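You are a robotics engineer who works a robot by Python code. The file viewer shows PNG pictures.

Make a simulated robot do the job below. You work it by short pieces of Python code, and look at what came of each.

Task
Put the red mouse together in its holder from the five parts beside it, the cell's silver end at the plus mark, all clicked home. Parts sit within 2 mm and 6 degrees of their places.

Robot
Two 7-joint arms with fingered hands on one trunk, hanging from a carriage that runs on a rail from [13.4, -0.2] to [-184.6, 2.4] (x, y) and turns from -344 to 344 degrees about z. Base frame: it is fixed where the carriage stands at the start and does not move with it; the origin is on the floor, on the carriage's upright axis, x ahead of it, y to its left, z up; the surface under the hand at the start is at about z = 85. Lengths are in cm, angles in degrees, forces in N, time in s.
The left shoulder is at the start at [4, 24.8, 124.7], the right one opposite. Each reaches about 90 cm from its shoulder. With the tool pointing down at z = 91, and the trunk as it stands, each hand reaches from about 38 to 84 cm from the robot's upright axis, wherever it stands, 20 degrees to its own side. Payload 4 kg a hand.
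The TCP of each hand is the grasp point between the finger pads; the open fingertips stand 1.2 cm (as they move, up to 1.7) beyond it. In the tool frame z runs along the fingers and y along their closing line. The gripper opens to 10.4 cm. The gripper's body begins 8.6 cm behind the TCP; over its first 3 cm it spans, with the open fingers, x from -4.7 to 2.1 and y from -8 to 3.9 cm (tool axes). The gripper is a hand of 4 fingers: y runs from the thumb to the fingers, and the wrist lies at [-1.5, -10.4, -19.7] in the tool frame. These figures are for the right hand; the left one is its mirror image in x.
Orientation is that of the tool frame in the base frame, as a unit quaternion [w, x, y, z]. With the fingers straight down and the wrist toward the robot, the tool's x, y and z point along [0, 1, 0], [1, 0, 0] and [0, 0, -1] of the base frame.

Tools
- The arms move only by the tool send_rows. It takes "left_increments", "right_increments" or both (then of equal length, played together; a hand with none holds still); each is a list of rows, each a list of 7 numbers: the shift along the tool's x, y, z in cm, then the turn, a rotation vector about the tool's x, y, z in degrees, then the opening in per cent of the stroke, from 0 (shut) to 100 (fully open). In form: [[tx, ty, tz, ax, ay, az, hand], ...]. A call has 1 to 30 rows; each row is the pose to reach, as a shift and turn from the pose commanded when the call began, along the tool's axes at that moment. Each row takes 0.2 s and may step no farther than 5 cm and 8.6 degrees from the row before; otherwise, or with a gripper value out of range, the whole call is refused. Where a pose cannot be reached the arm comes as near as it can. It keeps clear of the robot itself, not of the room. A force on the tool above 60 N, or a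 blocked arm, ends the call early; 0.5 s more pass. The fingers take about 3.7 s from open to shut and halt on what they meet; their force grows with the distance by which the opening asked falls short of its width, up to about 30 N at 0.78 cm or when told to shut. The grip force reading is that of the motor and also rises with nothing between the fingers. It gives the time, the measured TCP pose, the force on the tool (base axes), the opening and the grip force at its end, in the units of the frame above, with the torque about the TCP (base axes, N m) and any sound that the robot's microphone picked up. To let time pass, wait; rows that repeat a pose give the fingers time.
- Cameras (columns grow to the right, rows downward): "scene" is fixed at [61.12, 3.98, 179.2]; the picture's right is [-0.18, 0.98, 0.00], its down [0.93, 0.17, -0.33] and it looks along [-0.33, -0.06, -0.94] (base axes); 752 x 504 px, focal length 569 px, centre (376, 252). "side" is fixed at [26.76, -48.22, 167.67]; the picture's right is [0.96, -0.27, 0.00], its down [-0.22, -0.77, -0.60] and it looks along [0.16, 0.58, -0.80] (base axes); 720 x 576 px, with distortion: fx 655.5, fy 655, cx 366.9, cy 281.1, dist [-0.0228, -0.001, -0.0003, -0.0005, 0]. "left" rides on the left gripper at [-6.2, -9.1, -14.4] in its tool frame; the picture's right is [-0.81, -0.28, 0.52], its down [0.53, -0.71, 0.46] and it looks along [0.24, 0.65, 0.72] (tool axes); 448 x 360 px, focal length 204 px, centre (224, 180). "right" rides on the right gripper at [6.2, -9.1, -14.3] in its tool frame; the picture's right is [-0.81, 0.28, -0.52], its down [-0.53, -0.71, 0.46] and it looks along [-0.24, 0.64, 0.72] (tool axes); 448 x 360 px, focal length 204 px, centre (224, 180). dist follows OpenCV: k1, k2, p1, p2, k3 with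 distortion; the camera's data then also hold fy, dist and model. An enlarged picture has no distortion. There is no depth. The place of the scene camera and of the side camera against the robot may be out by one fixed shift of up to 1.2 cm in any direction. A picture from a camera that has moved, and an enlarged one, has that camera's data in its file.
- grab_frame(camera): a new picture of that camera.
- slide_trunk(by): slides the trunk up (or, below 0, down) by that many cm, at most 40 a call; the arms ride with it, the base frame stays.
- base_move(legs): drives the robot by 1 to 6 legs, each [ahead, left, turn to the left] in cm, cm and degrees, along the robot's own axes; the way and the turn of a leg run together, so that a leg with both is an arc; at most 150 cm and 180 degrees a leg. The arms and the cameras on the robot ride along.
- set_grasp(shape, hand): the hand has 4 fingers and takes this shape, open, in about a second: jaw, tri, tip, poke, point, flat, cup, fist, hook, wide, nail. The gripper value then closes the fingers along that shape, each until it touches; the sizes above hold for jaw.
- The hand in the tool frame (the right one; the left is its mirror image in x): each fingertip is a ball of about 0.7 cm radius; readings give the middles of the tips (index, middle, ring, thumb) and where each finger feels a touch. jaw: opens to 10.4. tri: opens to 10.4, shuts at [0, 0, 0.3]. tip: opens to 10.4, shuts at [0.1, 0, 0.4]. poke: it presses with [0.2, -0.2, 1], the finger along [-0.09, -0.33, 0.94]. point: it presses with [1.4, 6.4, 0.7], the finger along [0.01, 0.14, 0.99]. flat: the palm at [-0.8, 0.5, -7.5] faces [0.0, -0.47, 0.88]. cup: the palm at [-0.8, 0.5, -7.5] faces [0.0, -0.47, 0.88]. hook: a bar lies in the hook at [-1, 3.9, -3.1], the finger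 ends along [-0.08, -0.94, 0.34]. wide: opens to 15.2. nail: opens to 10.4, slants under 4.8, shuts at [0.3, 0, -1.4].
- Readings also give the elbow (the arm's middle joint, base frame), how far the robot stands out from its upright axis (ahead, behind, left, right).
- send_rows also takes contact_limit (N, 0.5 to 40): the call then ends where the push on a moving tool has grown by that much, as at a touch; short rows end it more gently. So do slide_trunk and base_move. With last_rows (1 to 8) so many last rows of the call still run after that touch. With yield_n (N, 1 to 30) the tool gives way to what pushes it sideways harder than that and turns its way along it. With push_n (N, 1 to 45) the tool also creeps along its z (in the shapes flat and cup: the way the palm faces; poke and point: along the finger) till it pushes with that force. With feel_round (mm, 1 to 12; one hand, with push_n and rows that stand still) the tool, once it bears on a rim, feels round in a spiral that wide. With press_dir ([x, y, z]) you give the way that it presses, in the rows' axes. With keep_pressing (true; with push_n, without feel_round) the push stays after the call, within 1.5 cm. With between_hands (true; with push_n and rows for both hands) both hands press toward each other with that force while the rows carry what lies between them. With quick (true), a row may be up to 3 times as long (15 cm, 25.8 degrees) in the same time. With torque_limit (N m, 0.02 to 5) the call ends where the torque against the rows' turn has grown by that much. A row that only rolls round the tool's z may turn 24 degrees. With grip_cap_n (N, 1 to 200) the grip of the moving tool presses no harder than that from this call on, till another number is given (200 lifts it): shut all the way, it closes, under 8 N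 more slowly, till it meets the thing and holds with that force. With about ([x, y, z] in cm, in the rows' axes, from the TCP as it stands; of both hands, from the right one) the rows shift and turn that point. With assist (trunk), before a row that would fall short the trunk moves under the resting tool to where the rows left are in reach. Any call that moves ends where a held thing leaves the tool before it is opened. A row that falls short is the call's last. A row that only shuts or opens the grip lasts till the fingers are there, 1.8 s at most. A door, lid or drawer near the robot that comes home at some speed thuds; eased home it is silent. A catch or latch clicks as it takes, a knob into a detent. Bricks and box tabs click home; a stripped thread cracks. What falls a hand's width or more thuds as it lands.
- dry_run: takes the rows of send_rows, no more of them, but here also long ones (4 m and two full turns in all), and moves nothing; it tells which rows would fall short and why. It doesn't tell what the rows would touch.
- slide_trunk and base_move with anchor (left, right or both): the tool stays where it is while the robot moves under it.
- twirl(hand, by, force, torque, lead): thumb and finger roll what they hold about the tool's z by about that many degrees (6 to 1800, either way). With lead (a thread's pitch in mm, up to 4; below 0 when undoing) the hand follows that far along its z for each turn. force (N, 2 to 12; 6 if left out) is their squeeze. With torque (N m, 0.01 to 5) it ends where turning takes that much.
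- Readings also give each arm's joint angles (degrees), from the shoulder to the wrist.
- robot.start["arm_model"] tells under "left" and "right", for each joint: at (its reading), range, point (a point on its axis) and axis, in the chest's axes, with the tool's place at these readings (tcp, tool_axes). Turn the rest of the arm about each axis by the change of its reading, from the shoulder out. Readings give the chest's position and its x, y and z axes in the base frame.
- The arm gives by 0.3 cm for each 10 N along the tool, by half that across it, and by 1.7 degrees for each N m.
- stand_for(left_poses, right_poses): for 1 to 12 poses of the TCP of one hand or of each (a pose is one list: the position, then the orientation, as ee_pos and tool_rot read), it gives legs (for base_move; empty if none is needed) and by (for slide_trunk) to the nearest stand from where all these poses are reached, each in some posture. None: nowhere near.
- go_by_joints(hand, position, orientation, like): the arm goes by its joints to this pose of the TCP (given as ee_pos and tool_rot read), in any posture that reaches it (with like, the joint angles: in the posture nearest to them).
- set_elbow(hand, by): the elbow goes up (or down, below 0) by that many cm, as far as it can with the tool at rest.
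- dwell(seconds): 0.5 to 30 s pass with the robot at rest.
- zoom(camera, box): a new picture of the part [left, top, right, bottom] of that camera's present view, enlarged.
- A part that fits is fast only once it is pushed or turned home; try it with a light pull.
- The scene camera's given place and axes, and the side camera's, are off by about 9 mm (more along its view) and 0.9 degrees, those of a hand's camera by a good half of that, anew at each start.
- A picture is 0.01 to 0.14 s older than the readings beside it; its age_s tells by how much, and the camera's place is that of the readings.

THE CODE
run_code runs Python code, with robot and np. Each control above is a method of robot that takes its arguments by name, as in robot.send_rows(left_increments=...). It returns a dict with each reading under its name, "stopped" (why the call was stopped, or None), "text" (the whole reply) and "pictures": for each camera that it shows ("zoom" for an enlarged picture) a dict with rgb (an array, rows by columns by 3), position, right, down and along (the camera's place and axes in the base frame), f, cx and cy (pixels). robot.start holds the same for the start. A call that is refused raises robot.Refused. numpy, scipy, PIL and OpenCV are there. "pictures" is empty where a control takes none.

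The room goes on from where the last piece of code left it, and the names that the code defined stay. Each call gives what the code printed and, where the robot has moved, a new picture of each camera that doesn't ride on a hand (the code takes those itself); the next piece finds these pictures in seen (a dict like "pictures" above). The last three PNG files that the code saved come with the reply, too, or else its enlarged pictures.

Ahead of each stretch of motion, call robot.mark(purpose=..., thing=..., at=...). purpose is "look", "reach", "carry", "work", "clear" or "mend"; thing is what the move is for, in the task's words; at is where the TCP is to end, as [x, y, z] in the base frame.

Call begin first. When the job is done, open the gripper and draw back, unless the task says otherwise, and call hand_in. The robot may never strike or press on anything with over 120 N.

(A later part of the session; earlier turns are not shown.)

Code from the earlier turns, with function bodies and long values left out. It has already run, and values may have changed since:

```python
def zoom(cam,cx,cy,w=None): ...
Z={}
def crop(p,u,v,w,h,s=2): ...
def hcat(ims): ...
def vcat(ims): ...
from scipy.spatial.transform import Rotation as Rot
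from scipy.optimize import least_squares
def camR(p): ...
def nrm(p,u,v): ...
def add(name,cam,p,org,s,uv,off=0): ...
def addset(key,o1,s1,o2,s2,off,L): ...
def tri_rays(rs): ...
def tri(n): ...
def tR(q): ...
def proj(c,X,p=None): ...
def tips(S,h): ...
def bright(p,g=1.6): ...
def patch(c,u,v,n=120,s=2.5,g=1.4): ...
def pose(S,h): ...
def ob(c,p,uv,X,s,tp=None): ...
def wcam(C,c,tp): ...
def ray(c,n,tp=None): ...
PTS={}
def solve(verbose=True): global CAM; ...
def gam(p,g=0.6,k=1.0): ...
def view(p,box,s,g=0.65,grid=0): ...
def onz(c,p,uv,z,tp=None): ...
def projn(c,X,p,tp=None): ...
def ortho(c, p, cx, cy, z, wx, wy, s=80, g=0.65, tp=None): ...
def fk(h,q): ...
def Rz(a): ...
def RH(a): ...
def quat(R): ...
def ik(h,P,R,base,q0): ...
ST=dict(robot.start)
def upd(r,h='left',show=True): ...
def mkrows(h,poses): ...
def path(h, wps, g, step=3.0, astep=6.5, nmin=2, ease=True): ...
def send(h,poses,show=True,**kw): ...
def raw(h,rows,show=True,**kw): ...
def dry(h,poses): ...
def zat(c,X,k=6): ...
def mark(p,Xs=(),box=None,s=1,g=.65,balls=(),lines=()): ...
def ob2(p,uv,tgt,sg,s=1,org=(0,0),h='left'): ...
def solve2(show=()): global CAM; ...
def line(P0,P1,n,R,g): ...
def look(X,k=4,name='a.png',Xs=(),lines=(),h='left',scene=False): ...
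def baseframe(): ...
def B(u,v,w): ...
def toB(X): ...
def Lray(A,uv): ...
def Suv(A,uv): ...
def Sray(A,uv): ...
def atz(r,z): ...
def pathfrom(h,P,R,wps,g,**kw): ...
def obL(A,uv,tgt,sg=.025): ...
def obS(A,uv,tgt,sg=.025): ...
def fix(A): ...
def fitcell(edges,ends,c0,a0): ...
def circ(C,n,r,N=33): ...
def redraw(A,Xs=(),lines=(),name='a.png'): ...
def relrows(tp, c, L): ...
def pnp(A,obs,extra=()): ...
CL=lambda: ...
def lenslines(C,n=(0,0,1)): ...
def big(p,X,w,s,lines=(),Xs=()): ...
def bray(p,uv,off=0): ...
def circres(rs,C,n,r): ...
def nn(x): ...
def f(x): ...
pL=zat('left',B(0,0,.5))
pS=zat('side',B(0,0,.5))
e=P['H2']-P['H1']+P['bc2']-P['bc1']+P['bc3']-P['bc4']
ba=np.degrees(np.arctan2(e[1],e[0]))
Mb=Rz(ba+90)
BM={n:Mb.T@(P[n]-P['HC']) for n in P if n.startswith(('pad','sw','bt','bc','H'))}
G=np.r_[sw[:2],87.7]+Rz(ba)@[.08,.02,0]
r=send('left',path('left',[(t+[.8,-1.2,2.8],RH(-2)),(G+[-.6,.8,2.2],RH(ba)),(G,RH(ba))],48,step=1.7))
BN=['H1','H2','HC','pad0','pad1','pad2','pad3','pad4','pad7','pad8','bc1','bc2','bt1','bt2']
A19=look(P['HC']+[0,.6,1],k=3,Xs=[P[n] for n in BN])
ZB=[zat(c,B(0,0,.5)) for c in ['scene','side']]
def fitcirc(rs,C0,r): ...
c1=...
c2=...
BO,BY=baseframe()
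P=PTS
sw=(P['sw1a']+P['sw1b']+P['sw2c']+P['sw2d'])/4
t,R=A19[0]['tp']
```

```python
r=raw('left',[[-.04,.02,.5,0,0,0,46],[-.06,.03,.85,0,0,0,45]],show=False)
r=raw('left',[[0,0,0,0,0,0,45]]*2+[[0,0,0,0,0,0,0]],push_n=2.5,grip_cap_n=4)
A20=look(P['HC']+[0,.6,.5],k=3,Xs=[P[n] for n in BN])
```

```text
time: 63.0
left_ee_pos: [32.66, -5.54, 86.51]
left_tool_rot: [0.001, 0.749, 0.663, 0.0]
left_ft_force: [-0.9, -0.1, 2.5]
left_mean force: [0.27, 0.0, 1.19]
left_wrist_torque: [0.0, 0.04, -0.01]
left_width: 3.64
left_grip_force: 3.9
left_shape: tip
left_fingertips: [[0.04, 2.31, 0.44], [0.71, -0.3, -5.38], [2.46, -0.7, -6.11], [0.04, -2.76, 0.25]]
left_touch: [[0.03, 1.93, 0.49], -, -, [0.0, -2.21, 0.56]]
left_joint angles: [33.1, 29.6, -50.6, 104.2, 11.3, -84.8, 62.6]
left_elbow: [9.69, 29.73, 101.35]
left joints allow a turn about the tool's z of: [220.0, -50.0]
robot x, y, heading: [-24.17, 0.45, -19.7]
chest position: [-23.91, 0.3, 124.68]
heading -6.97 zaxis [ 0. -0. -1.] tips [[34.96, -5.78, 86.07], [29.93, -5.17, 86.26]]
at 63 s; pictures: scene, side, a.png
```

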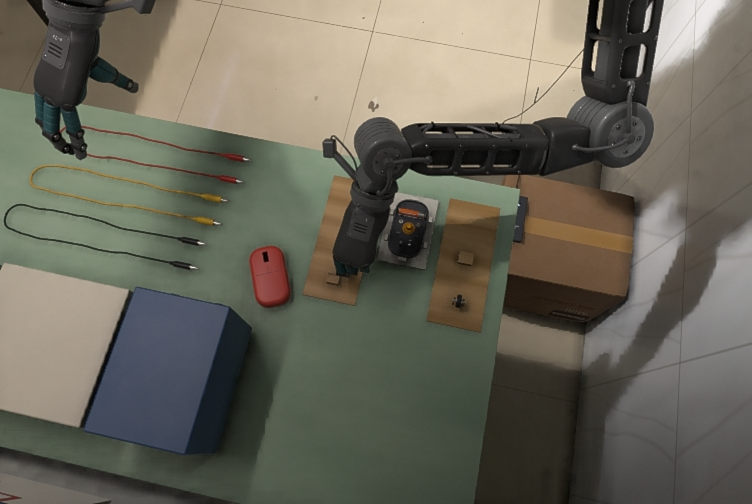

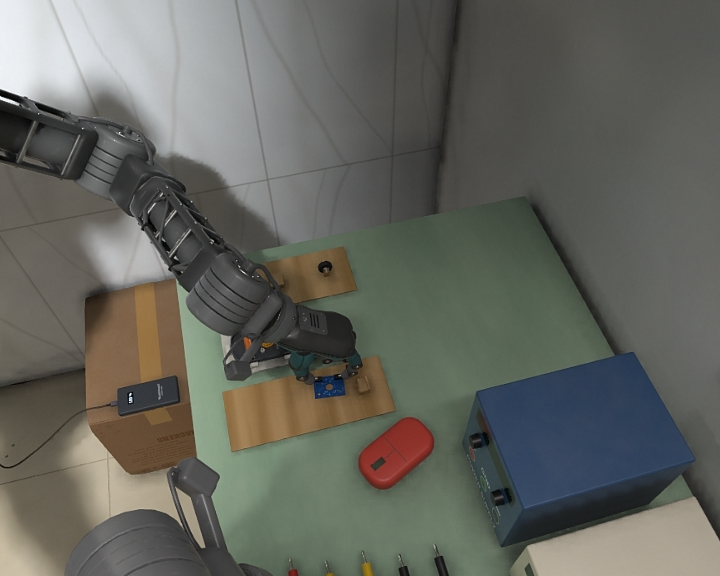

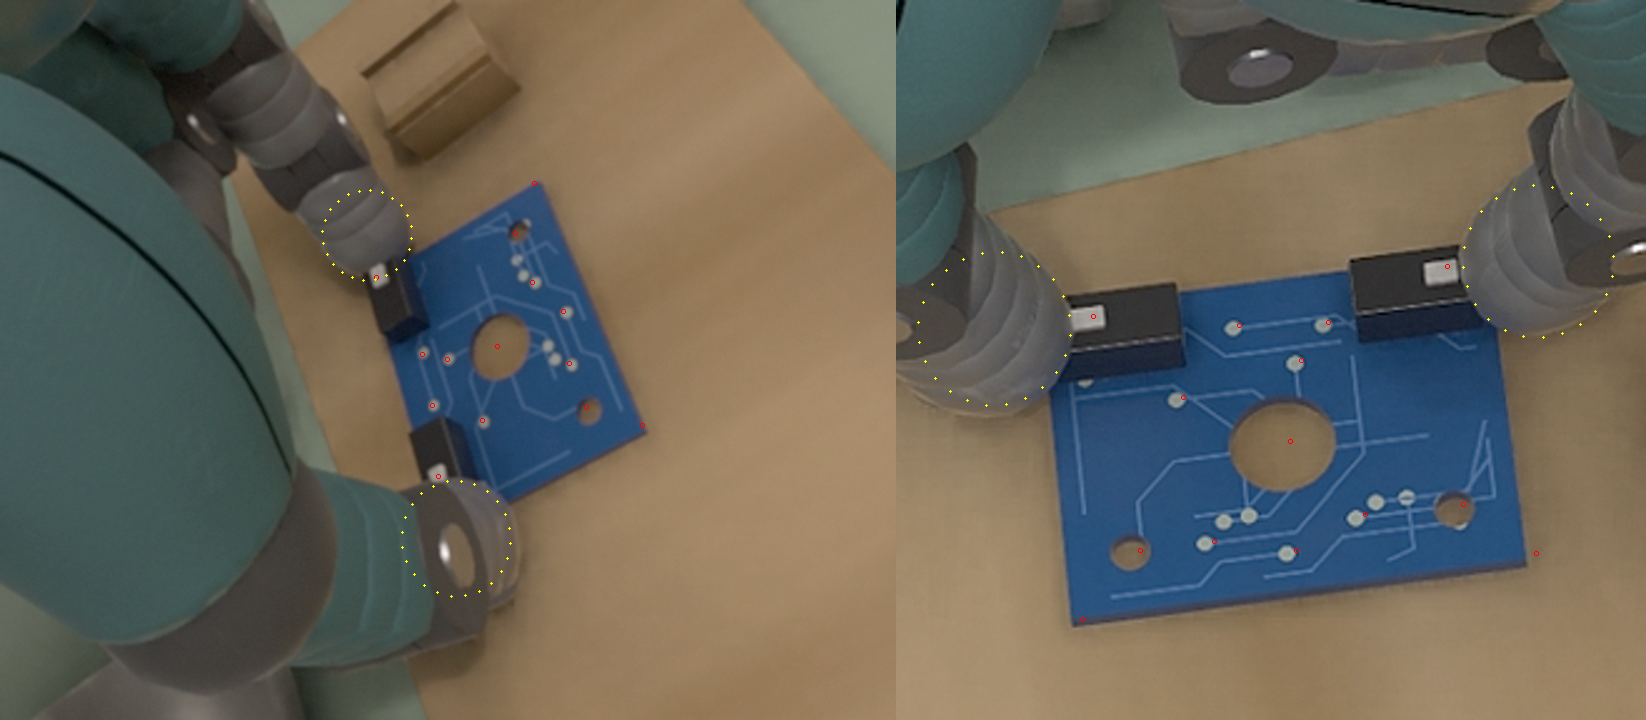

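```python
robot.mark(purpose='carry',thing='board',at=list(map(float,B(1.2,-.15,1.65))))
r=raw('left',[[0,0,-.3,0,0,0,0],[0,0,-.8,0,0,0,0]])
A21=look(P['HC']+[0,.6,1.2],k=3,Xs=[P[n] for n in BN])
```

```text
time: 63.9
left_ee_pos: [32.67, -5.4, 87.18]
left_tool_rot: [0.001, 0.749, 0.663, 0.0]
left_ft_force: [0.2, -0.1, 1.7]
left_wrist_torque: [-0.01, 0.03, 0.04]
left_width: 3.08
left_grip_force: 3.6
left_shape: tip
left_fingertips: [[-0.1, 1.94, 0.43], [0.83, -0.29, -5.44], [2.46, -0.56, -6.25], [-0.08, -2.29, 0.21]]
left_touch: [[-0.09, 1.34, 0.52], -, -, [-0.25, -2.59, 1.13]]
left_joint angles: [33.4, 29.8, -50.2, 105.0, 11.7, -85.7, 62.4]
left_elbow: [9.49, 30.0, 101.34]
left joints allow a turn about the tool's z of: [220.0, -50.0]
robot x, y, heading: [-24.17, 0.45, -19.7]
chest position: [-23.9, 0.29, 124.68]
heading -6.97 zaxis [ 0. -0. -1.] tips [[34.58, -5.74, 86.75], [30.39, -5.2, 86.97]]
at 64 s; pictures: scene, side, a.png
```

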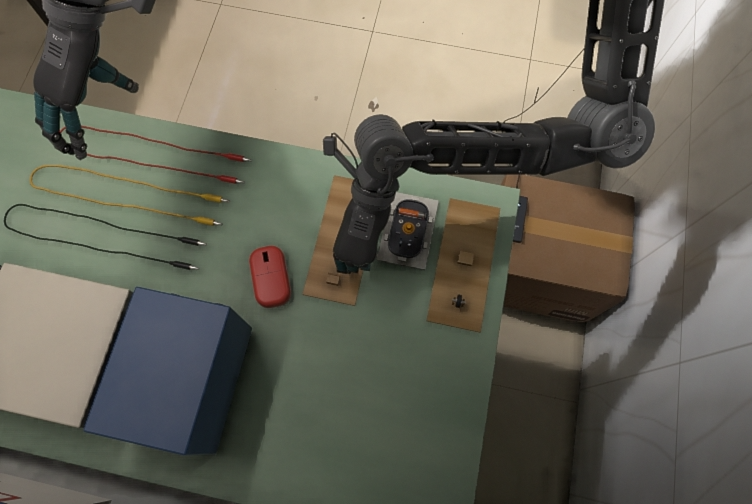

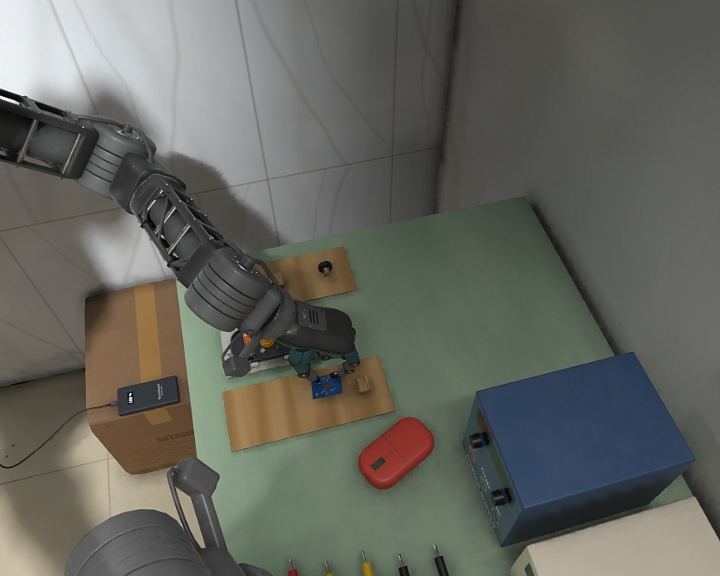

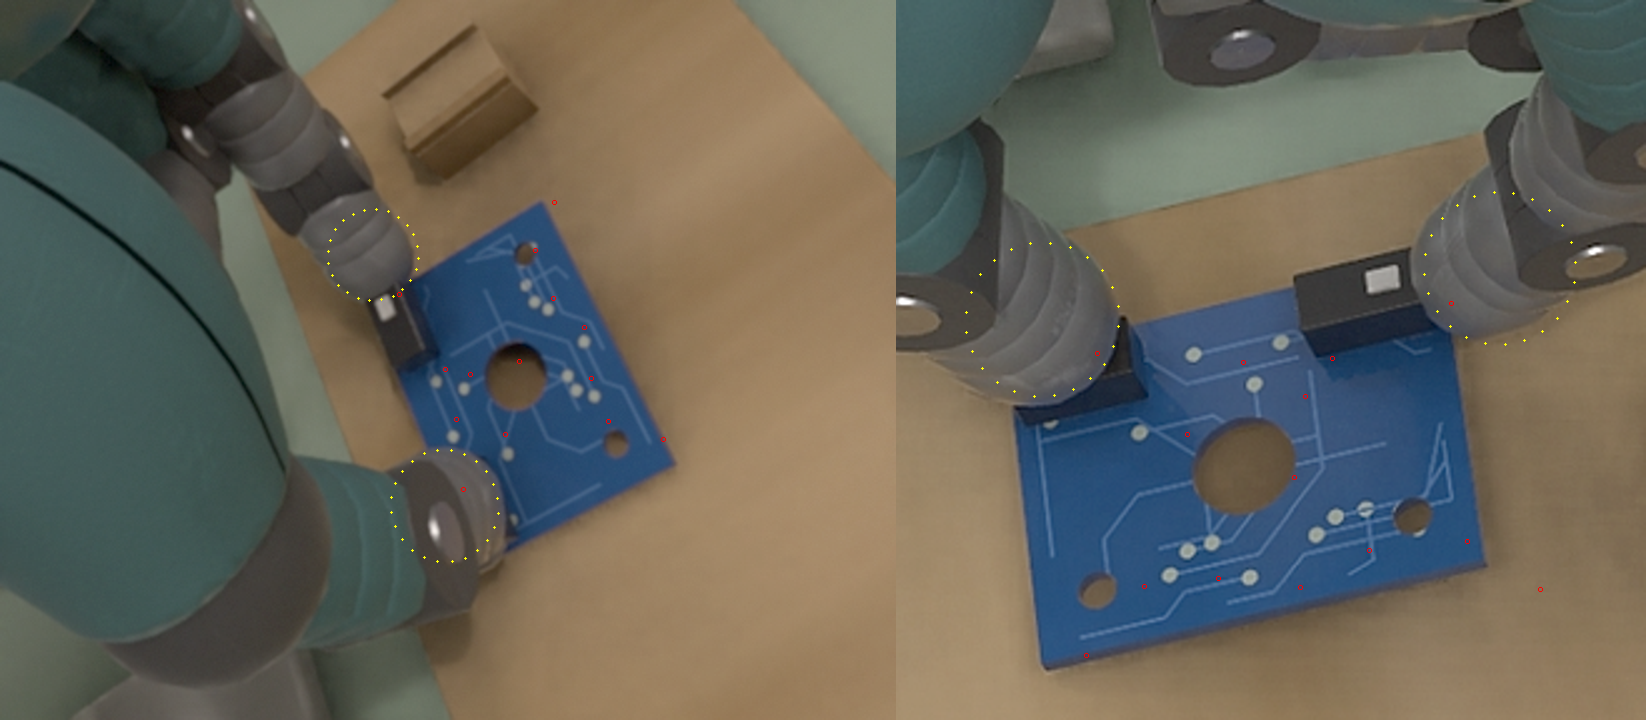

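```python
robot.mark(purpose='mend',thing='board',at=[32.2,-5.1,84.6])
r=raw('left',[[0,0,0,0,0,0,40],[0,0,0,0,0,0,47],[0,-.2,-.6,0,0,0,52],[.2,-.4,-1.1,0,0,0,58]],show=False);print(r['stopped'],r.get('heard'))
r=upd(robot.set_grasp(shape='nail',hand='left'),show=False)
r=raw('left',[[0,0,z,0,0,0,46] for z in (.2,.4,.6,.8,1.0,1.2,1.5,1.8)])
A22=look(P['HC']+[-.3,.6,1.2],k=2.5,Xs=[P[n] for n in BN])
```

```text
None None
time: 68.9
left_ee_pos: [32.19, -5.28, 86.55]
left_tool_rot: [0.001, 0.749, 0.663, 0.0]
left_ft_force: [-0.6, 0.3, -1.2]
left_wrist_torque: [0.0, 0.02, -0.01]
left_width: 4.77
left_grip_force: 0.0
left_shape: nail
left_fingertips: [[-0.12, 3.09, -1.43], [0.99, -0.37, -4.78], [2.53, -0.8, -5.47], [-0.08, -3.07, -1.4]]
left_joint angles: [32.4, 29.9, -50.3, 105.2, 11.0, -85.2, 62.7]
left_elbow: [9.12, 30.16, 101.06]
left joints allow a turn about the tool's z of: [220.0, -50.0]
robot x, y, heading: [-24.17, 0.45, -19.7]
chest position: [-23.92, 0.3, 124.68]
heading -6.97 zaxis [ 0. -0. -1.] tips [[35.24, -5.77, 87.98], [29.13, -4.98, 87.95]]
at 69 s; pictures: scene, side, a.png
```

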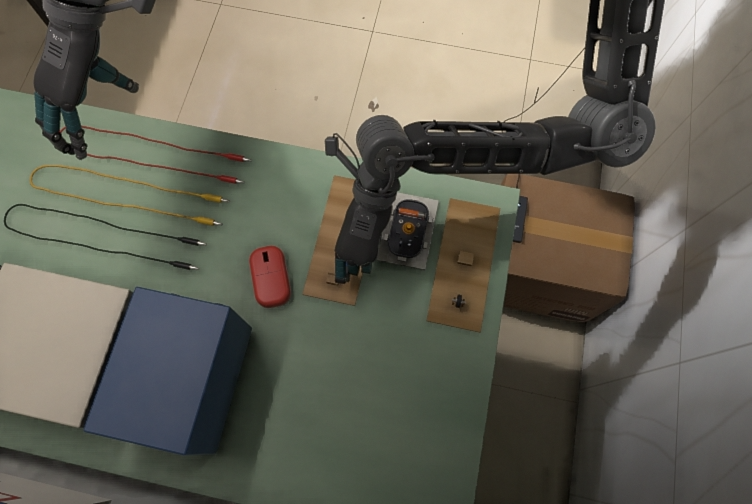

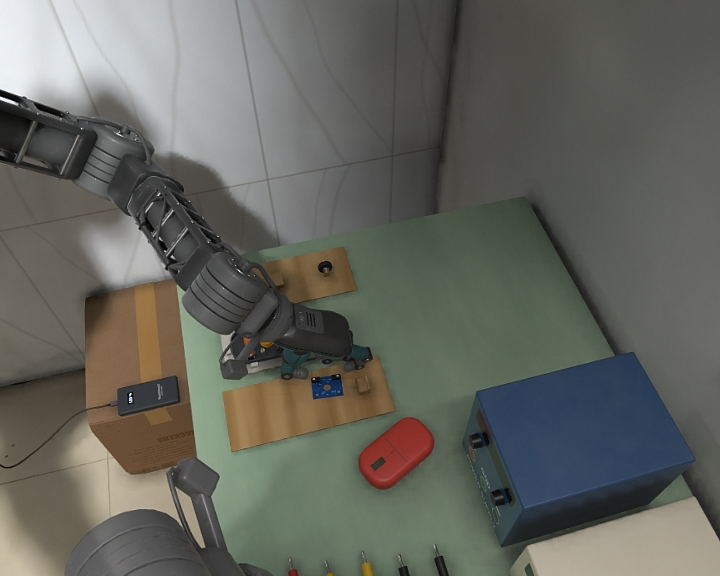

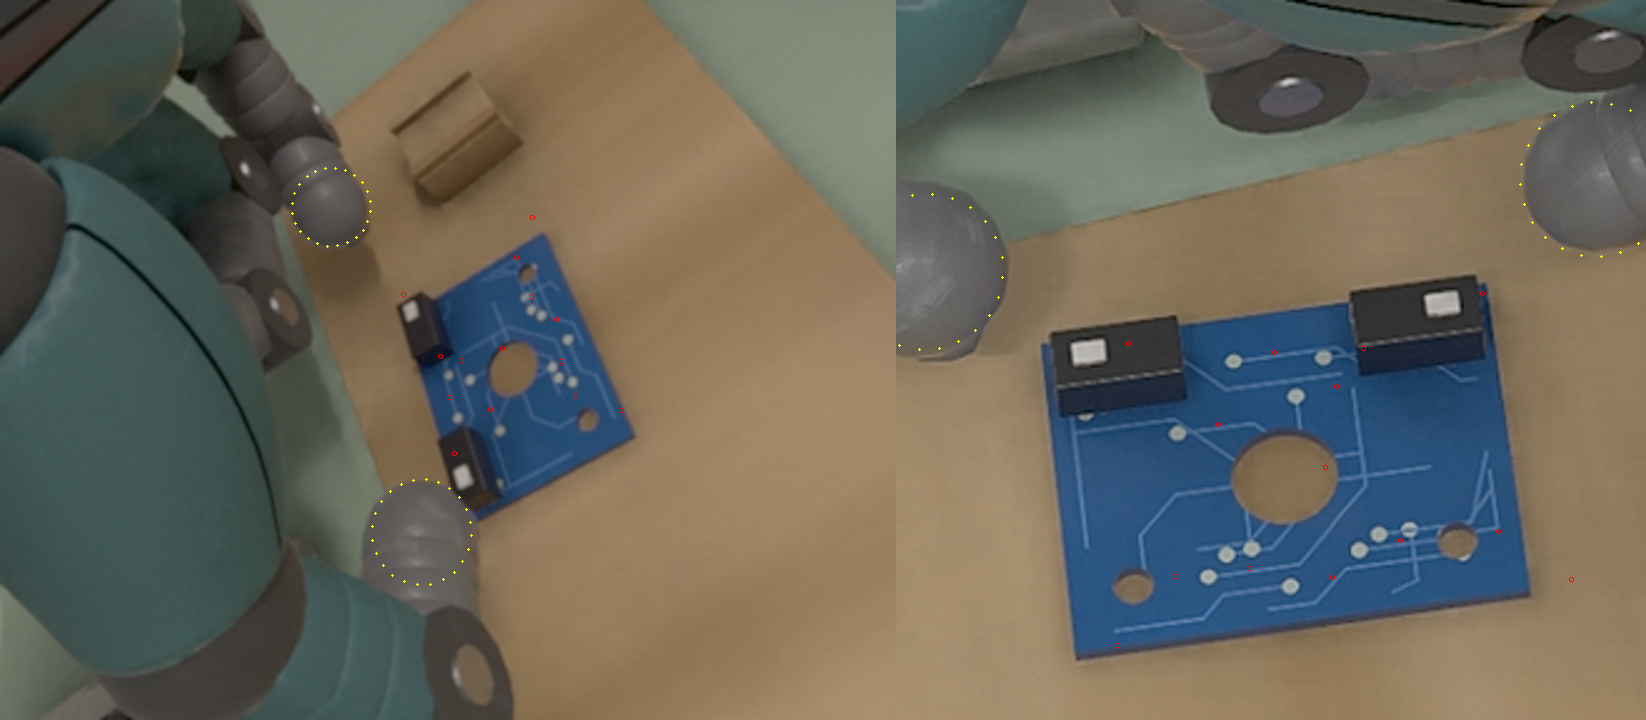

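```python
def fitrigid(model,obs,C0,a0,flat=None):
    # obs: list of (name, ray)
    def f(x):
        M=Rot.from_rotvec([x[3],x[4],0],degrees=True).as_matrix()@Rz(x[5]);r=[]
        for n,(o,d) in obs: r+=list(np.cross(x[:3]+M@model[n]-o,d))
        if flat is not None: r+=[10*(x[2]-flat),x[3],x[4]]
        return r
    r=least_squares(f,np.r_[C0,0,0,a0]);x=r.x;print('fit',x,'max res',np.abs(r.fun).max())
    return x[:3],Rot.from_rotvec([x[3],x[4],0],degrees=True).as_matrix()@Rz(x[5])
so=dict(H1=(1133,586),H2=(1457,541),HC=(1284,476),pad0=(1234,361),pad1=(1323,357),pad2=(1296,396),pad3=(1177,433),pad4=(1208,577),pad7=(1290,586),pad8=(1359,550))
bc,bR=fitrigid(BM,[(n,Sray(A22,u)) for n,u in so.items()],P['HC'],83,flat=P['HC'][2])
for n in BM: PTS['n_'+n]=bc+bR@BM[n]
pnp(A22,{'n_'+k:v for k,v in dict(H1=(588,419),H2=(528,273),HC=(513,368),pad0=(458,418),pad1=(449,375),pad2=(470,380),pad3=(500,431),pad4=(573,382),pad7=(568,340),pad8=(542,315),bc1=(635,436),bc2=(544,234),bt1=(463,476),bt2=(411,311)).items()})
t,R=A22[0]['tp'];g=R.T@(bc+bR@[1.18,0,.6]-t);print(g)
dx,dy=g[0]+.16,g[1]+.05;dz=g[2]+.72+.68
r=raw('left',[[dx*.7,dy*.7,dz*.35,0,0,0,46],[dx,dy,dz*.65,0,0,0,46],[dx,dy,dz-.25,0,0,0,46]],show=False)
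r=raw('left',[[0,0,0,0,0,0,46]]*3,push_n=3)
r=raw('left',[[0,0,0,0,0,0,0]],push_n=3,grip_cap_n=5)
A23=look(bc+[0,.6,.5],k=2.8)
```

```text
fit [31.95 -6.6  85.45  0.   -0.   82.8 ] max res 0.007487780762012619
pnp [ 0.08  0.03 -0.06 -0.05 -0.    0.12] 0.024888295180550468
[-0.2  -0.15  0.44]
time: 70.9
left_ee_pos: [32.23, -5.32, 84.77]
left_tool_rot: [0.001, 0.749, 0.663, 0.0]
left_ft_force: [-1.1, -0.2, 2.7]
left_mean force: [-0.1, -0.1, 1.19]
left_wrist_torque: [0.02, 0.06, 0.0]
left_width: 4.71
left_grip_force: 0.2
left_shape: nail
left_fingertips: [[-0.12, 3.09, -1.43], [0.99, -0.37, -4.78], [2.53, -0.8, -5.47], [-0.08, -3.07, -1.4]]
left_touch: [[-0.42, 2.76, -0.63], -, -, [0.25, -2.6, -0.56]]
left_joint angles: [31.2, 29.7, -50.9, 103.5, 9.6, -82.8, 63.2]
left_elbow: [8.86, 30.18, 100.65]
left joints allow a turn about the tool's z of: [220.0, -70.0]
robot x, y, heading: [-24.17, 0.45, -19.7]
chest position: [-23.91, 0.3, 124.68]
heading -6.97 zaxis [ 0. -0. -1.] tips [[35.28, -5.81, 86.2], [29.17, -5.02, 86.17]]
time: 72.3
left_ee_pos: [32.17, -5.29, 84.63]
left_tool_rot: [0.002, 0.749, 0.663, 0.001]
left_ft_force: [2.0, 0.1, 2.1]
left_wrist_torque: [-0.04, -0.01, 0.03]
left_width: 3.7
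left_grip_force: 5.2
left_shape: nail
left_fingertips: [[-0.19, 2.48, -1.45], [0.97, -0.29, -5.27], [2.45, -0.7, -6.07], [-0.04, -2.68, -1.52]]
left_touch: [[-0.09, 2.11, -0.91], -, -, [0.09, -2.07, -0.91]]
left_joint angles: [31.0, 29.7, -51.0, 103.5, 9.4, -82.8, 63.3]
left_elbow: [8.61, 30.14, 100.65]
left joints allow a turn about the tool's z of: [220.0, -70.0]
robot x, y, heading: [-24.17, 0.45, -19.7]
chest position: [-23.89, 0.3, 124.68]
heading -6.97 zaxis [ 0. -0. -1.] tips [[34.6, -5.78, 86.09], [29.5, -5.0, 86.14]]
at 72 s; pictures: scene, side, a.png
```

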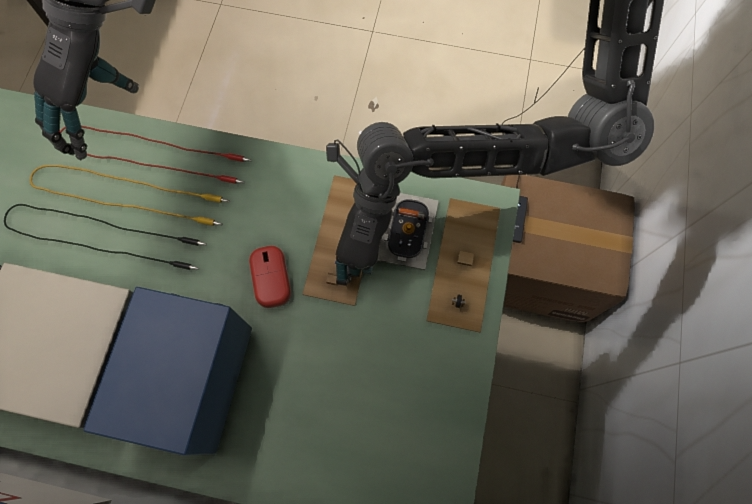

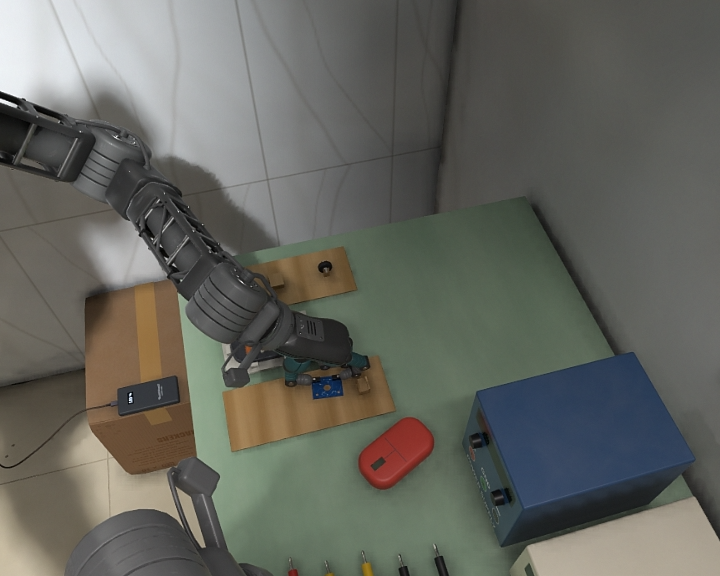

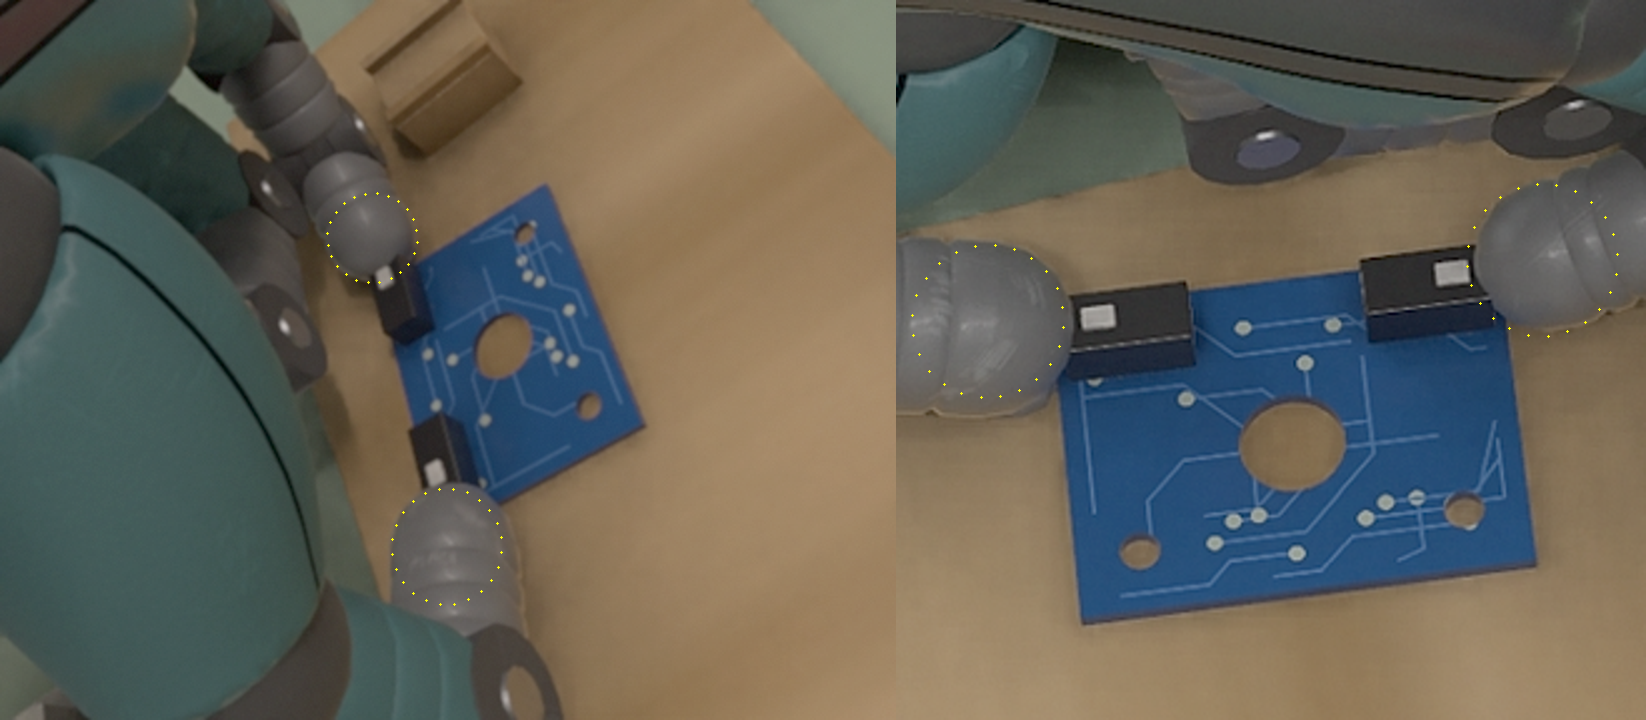

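```python
robot.mark(purpose='carry',thing='board',at=list(map(float,B(1.3,-.1,-.1))))
r=raw('left',[[0,0,-.3,0,0,0,0],[0,0,-.9,0,0,0,0]])
A24=look(bc+[0,.6,1.2],k=2.8)
t,R=pose(ST,'left');Rg=RH(BY-90);goal=B(-.02,0,1.5)-Rg@np.array([-1.33,-.06,-.62])
ps=path('left',[(t+[-.3,.6,2.2],RH(-12)),(goal+[.3,-1.5,1.5],RH(-80)),(goal,Rg)],0,step=1.3,astep=6)
print(len(ps));dry('left',ps)
```

```text
time: 73.1
left_ee_pos: [32.17, -5.3, 85.34]
left_tool_rot: [0.001, 0.749, 0.663, 0.0]
left_ft_force: [-0.5, -0.9, -1.2]
left_wrist_torque: [-0.02, -0.01, 0.01]
left_width: 3.67
left_grip_force: 5.1
left_shape: nail
left_fingertips: [[-0.19, 2.48, -1.45], [0.91, -0.19, -5.78], [2.49, -0.45, -6.39], [-0.04, -2.68, -1.52]]
left_touch: [[0.08, 1.97, -0.96], -, -, [0.06, -2.09, -0.89]]
left_joint angles: [31.4, 29.7, -50.6, 104.3, 10.0, -83.8, 62.9]
left_elbow: [8.61, 29.96, 100.88]
left joints allow a turn about the tool's z of: [220.0, -70.0]
robot x, y, heading: [-24.17, 0.45, -19.7]
chest position: [-23.91, 0.3, 124.68]
heading -6.97 zaxis [ 0. -0. -1.] tips [[34.61, -5.79, 86.79], [29.5, -5.01, 86.86]]
18
every row is in reach
left fingertips at the last pose, as now bent (base frame): [[26.5, 0.2, 88.3], [27.6, 2.9, 92.6], [29.2, 3.2, 93.3], [26.6, 5.4, 88.4]]
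at 73 s; pictures: scene, side, a.png
```

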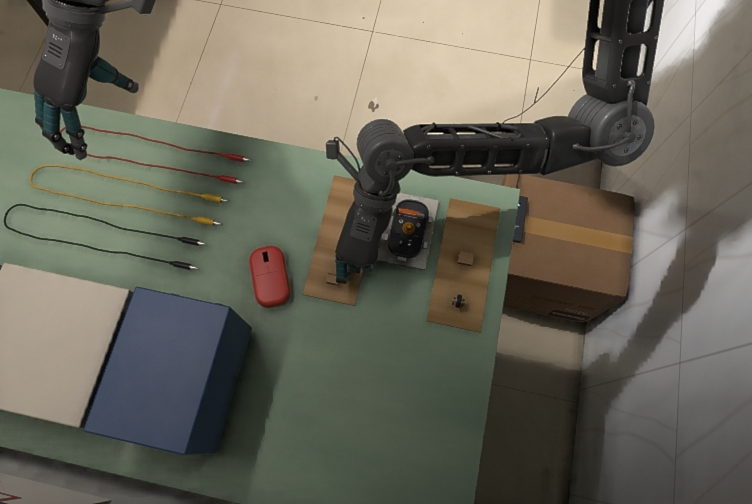

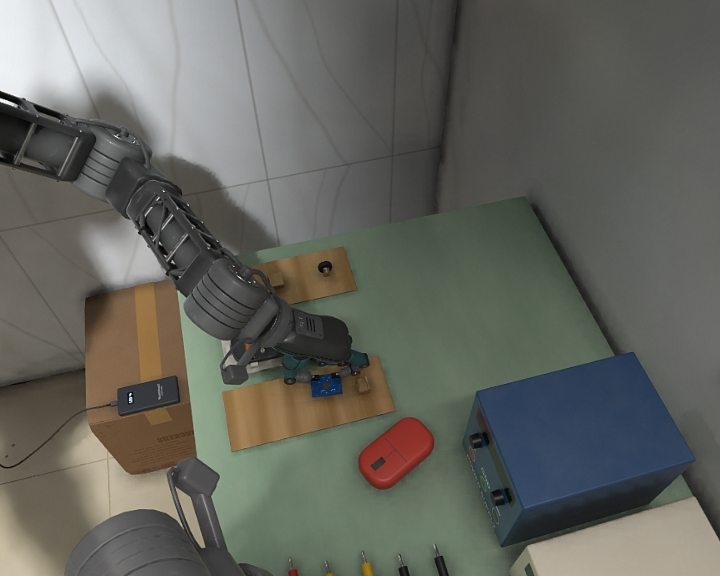

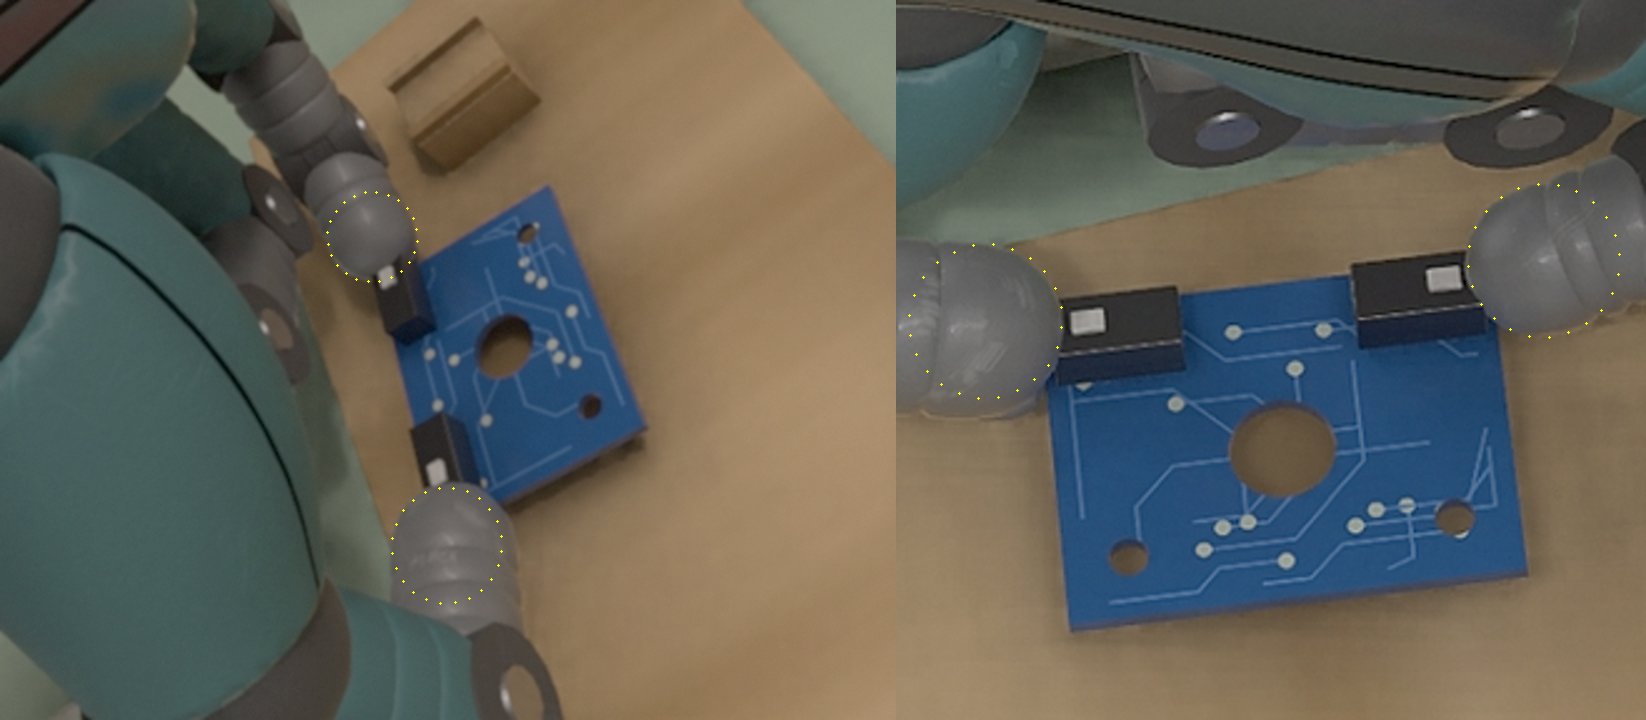

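```python
r=send('left',ps)
KN=['k1','k3','cm1','cp1','cp2','p1tip','p2tip','Ba1','Ba2','Ba3','Ba4','Bb1','Bb2','Bb3','Br2','Br3','Br4','Bc2','Bc3','Bc4']
A25=look(B(-1.5,0,1.2),k=2.8,Xs=[PTS[n] for n in KN],scene=True)
```

```text
time: 77.1
left_ee_pos: [26.75, 2.68, 86.85]
left_tool_rot: [0.001, 1.0, -0.008, 0.0]
left_ft_force: [-0.7, -0.3, -0.7]
left_wrist_torque: [0.01, 0.0, 0.0]
left_width: 3.67
left_grip_force: 5.3
left_shape: nail
left_fingertips: [[-0.19, 2.48, -1.45], [0.91, -0.19, -5.78], [2.49, -0.45, -6.39], [-0.04, -2.68, -1.52]]
left_touch: [[0.09, 2.05, -1.04], -, -, [0.13, -2.09, -0.94]]
left_joint angles: [34.2, 56.4, -51.0, 107.3, 81.7, -56.6, -36.9]
left_elbow: [8.96, 42.48, 109.21]
left joints allow a turn about the tool's z of: [160.0, -120.0]
robot x, y, heading: [-24.17, 0.45, -19.7]
chest position: [-23.92, 0.29, 124.7]
heading -90.92 zaxis [-0. -0. -1.] tips [[26.52, 0.21, 88.3], [26.75, 5.36, 88.36]]
at 77 s; pictures: scene, side, a.png, sa.png
```

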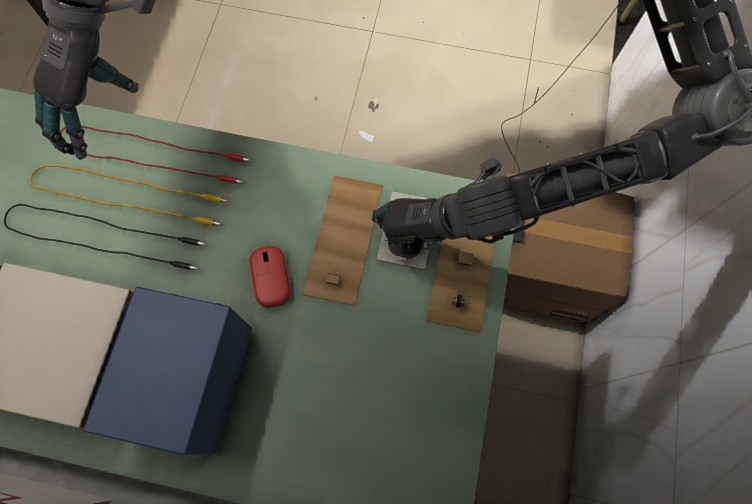

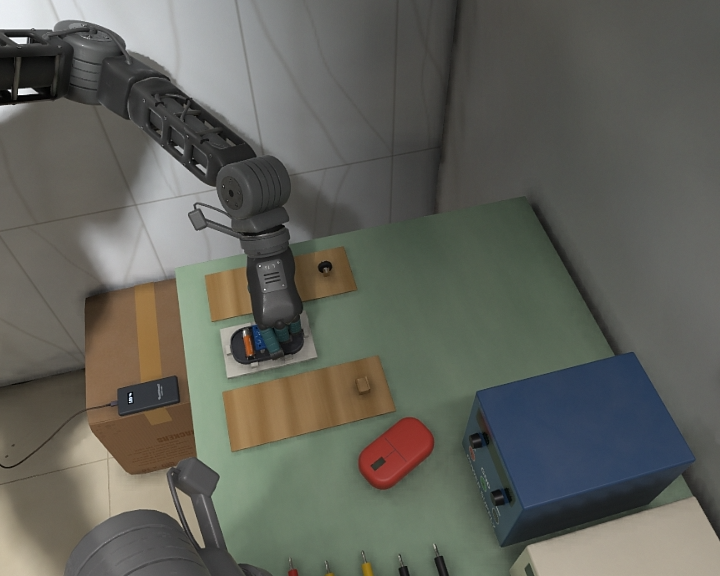

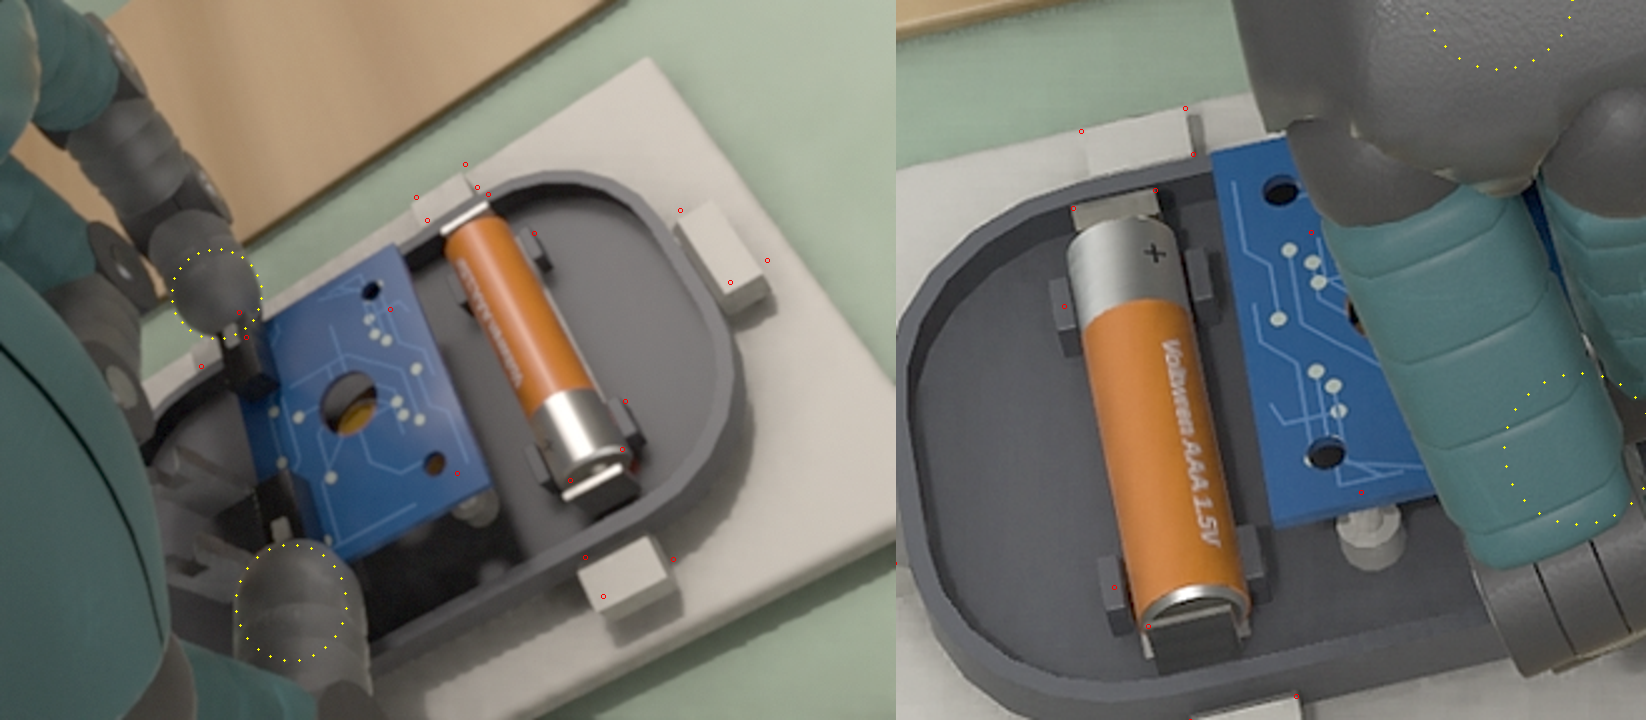

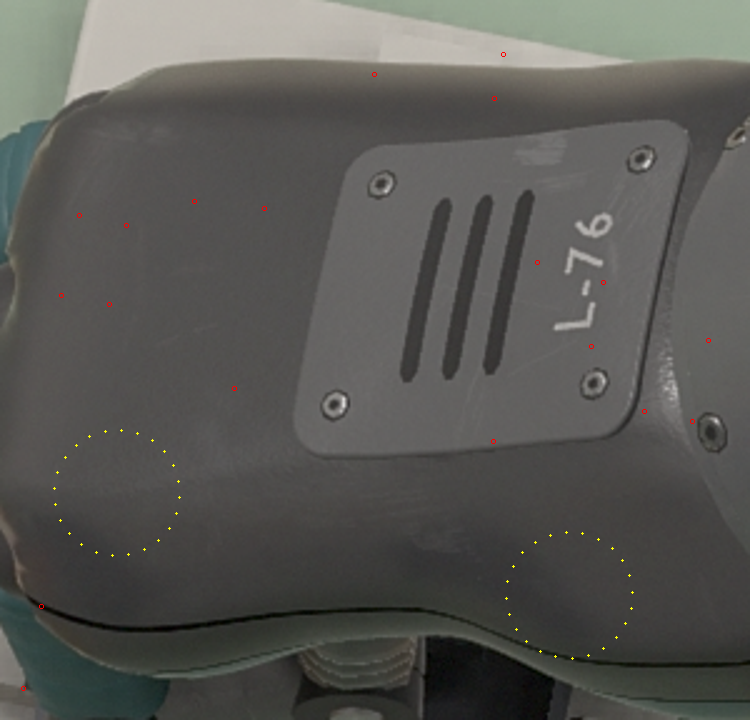

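```python
for n,uv in dict(Ba1=(463,173),Ba4=(411,208),Br2=(765,272),Br3=(727,294),Br4=(677,222),Bc2=(669,575),Bc3=(598,612),Bc4=(578,570),cp1=(619,463),cp2=(564,495),cm1=(486,203),cm2=(443,231)).items(): obL(A25,uv,n)
lo=dict(H1=(434,463),H2=(371,291),HC=(348,403),pad0=(282,463),pad1=(274,412),pad2=(299,417),pad3=(331,478),pad4=(419,420),pad5=(404,414),pad6=(397,401),pad7=(416,369),pad8=(386,340),pad9=(375,334),pad10=(369,319),bc1=(490,483),bc2=(396,243))
so=dict(H1=(1280,192),H2=(1326,453),pad4=(1290,250),pad5=(1313,262),pad6=(1319,283),pad7=(1278,319),pad8=(1316,372),pad9=(1333,386),pad10=(1339,411),bc1=(1211,153),bc2=(1274,521))
for n in ['H1','H2','pad7','pad4','pad9']: obL(A25,lo[n],'q'+n);obS(A25,so[n],'q'+n)
solve2(['ringc','axle1','lj']);BO,BY=baseframe();fix(A25);print(BO,BY)
bc,bR=fitrigid(BM,[(n,Sray(A25,u)) for n,u in so.items()]+[(n,Lray(A25,u)) for n,u in lo.items()],B(0,0,1.6),0)
print(toB(bc),toB(bc+bR@BM['H1']),toB(bc+bR@BM['H2']),toB(PTS['p2tip']),toB(PTS['p1tip']))
print('post1 now',toB(atz(Sray(A25,(1368,523)),PTS['p1sh'][2])))
```

```text
cost 50.13924166523288
l0 [ 0.05 -0.07 -0.01 -0.05 -0.08  0.06]
l22.6 [-0.03 -0.04 -0.01  0.   -0.01 -0.14]
l3.2 [-0.03  0.1   0.09  0.12  0.02 -0.04]
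l41.9 [ 0.04  0.01  0.02 -0.    0.   -0.  ]
l6.4 [ 0.04 -0.03 -0.01 -0.    0.   -0.  ]
l60.5 [ 0.09  0.04 -0.01 -0.01  0.    0.01]
l77.1 [-0.1  -0.09 -0.04 -0.04 -0.03  0.07]
r0 [-0.05  0.08 -0.03  0.    0.   -0.01]
ringc [25.42  2.73 86.15] [0.05 0.05 0.08]
axle1 [36.54 11.97 86.68] [0.04 0.05 0.08]
lj [ 38.15 -18.49  87.18] [0.06 0.05 0.08]
[25.42  2.73 85.91] -0.9294461695800307
fit [25.22  2.73 87.67  0.36 -1.06 -2.15] max res 0.026128069666986553
[-0.2  -0.01  1.76] [-1.06  1.51  1.75] [-1.13 -1.49  1.73] [-0.9   1.5   0.95] [-0.91 -1.5   0.94]
post1 now [-0.93 -1.5   0.37]
at 77 s; pictures: none, as the robot has not moved
```

```python
d=B(-.015,0,0)-bc;w=np.array([0,0.3,1.2])
L=[(np.r_[d[:2]*.8,-.1],w*.8,0),(np.r_[d[:2],-.25],w,0)]+[(np.r_[d[:2],-z],w,0) for z in np.arange(.35,1.4,.08)]
r=raw('left',relrows(A25[0]['tp'],bc,L),contact_limit=2.5)
A26=look(B(-1.5,0,.8),k=2.8,Xs=[B(-.015,0,.55)+Rz(BY)@BM[n] for n in ['H1','H2','pad4','pad7','pad9','bc1','bc2']])
```

```text
time: 80.6
left_ee_pos: [26.8, 2.62, 85.8]
left_tool_rot: [0.001, 1.0, 0.002, -0.003]
left_ft_force: [-0.5, -0.4, 0.8]
left_wrist_torque: [0.0, -0.02, -0.01]
left_width: 3.54
left_grip_force: 4.6
left_shape: nail
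left_fingertips: [[-0.09, 2.49, -1.29], [0.91, -0.19, -5.78], [2.49, -0.45, -6.39], [-0.26, -2.68, -1.45]]
left_touch: [[0.01, 2.11, -1.09], -, -, [0.01, -2.09, -0.91]]
left_joint angles: [33.5, 55.8, -51.1, 105.8, 81.4, -55.7, -37.1]
left_elbow: [8.75, 42.01, 108.77]
left joints allow a turn about the tool's z of: [160.0, -130.0]
robot x, y, heading: [-24.17, 0.45, -19.7]
chest position: [-23.91, 0.3, 124.7]
stopped in row 15 (left hand): the force on the tool changed by as much as was asked; the commanded pose now lies on the row's line, as far along as the tool got
heading -89.77 zaxis [-0.01 -0.   -1.  ] tips [[26.73, 0.13, 87.1], [26.54, 5.3, 87.25]]
at 81 s; pictures: scene, side, a.png
```

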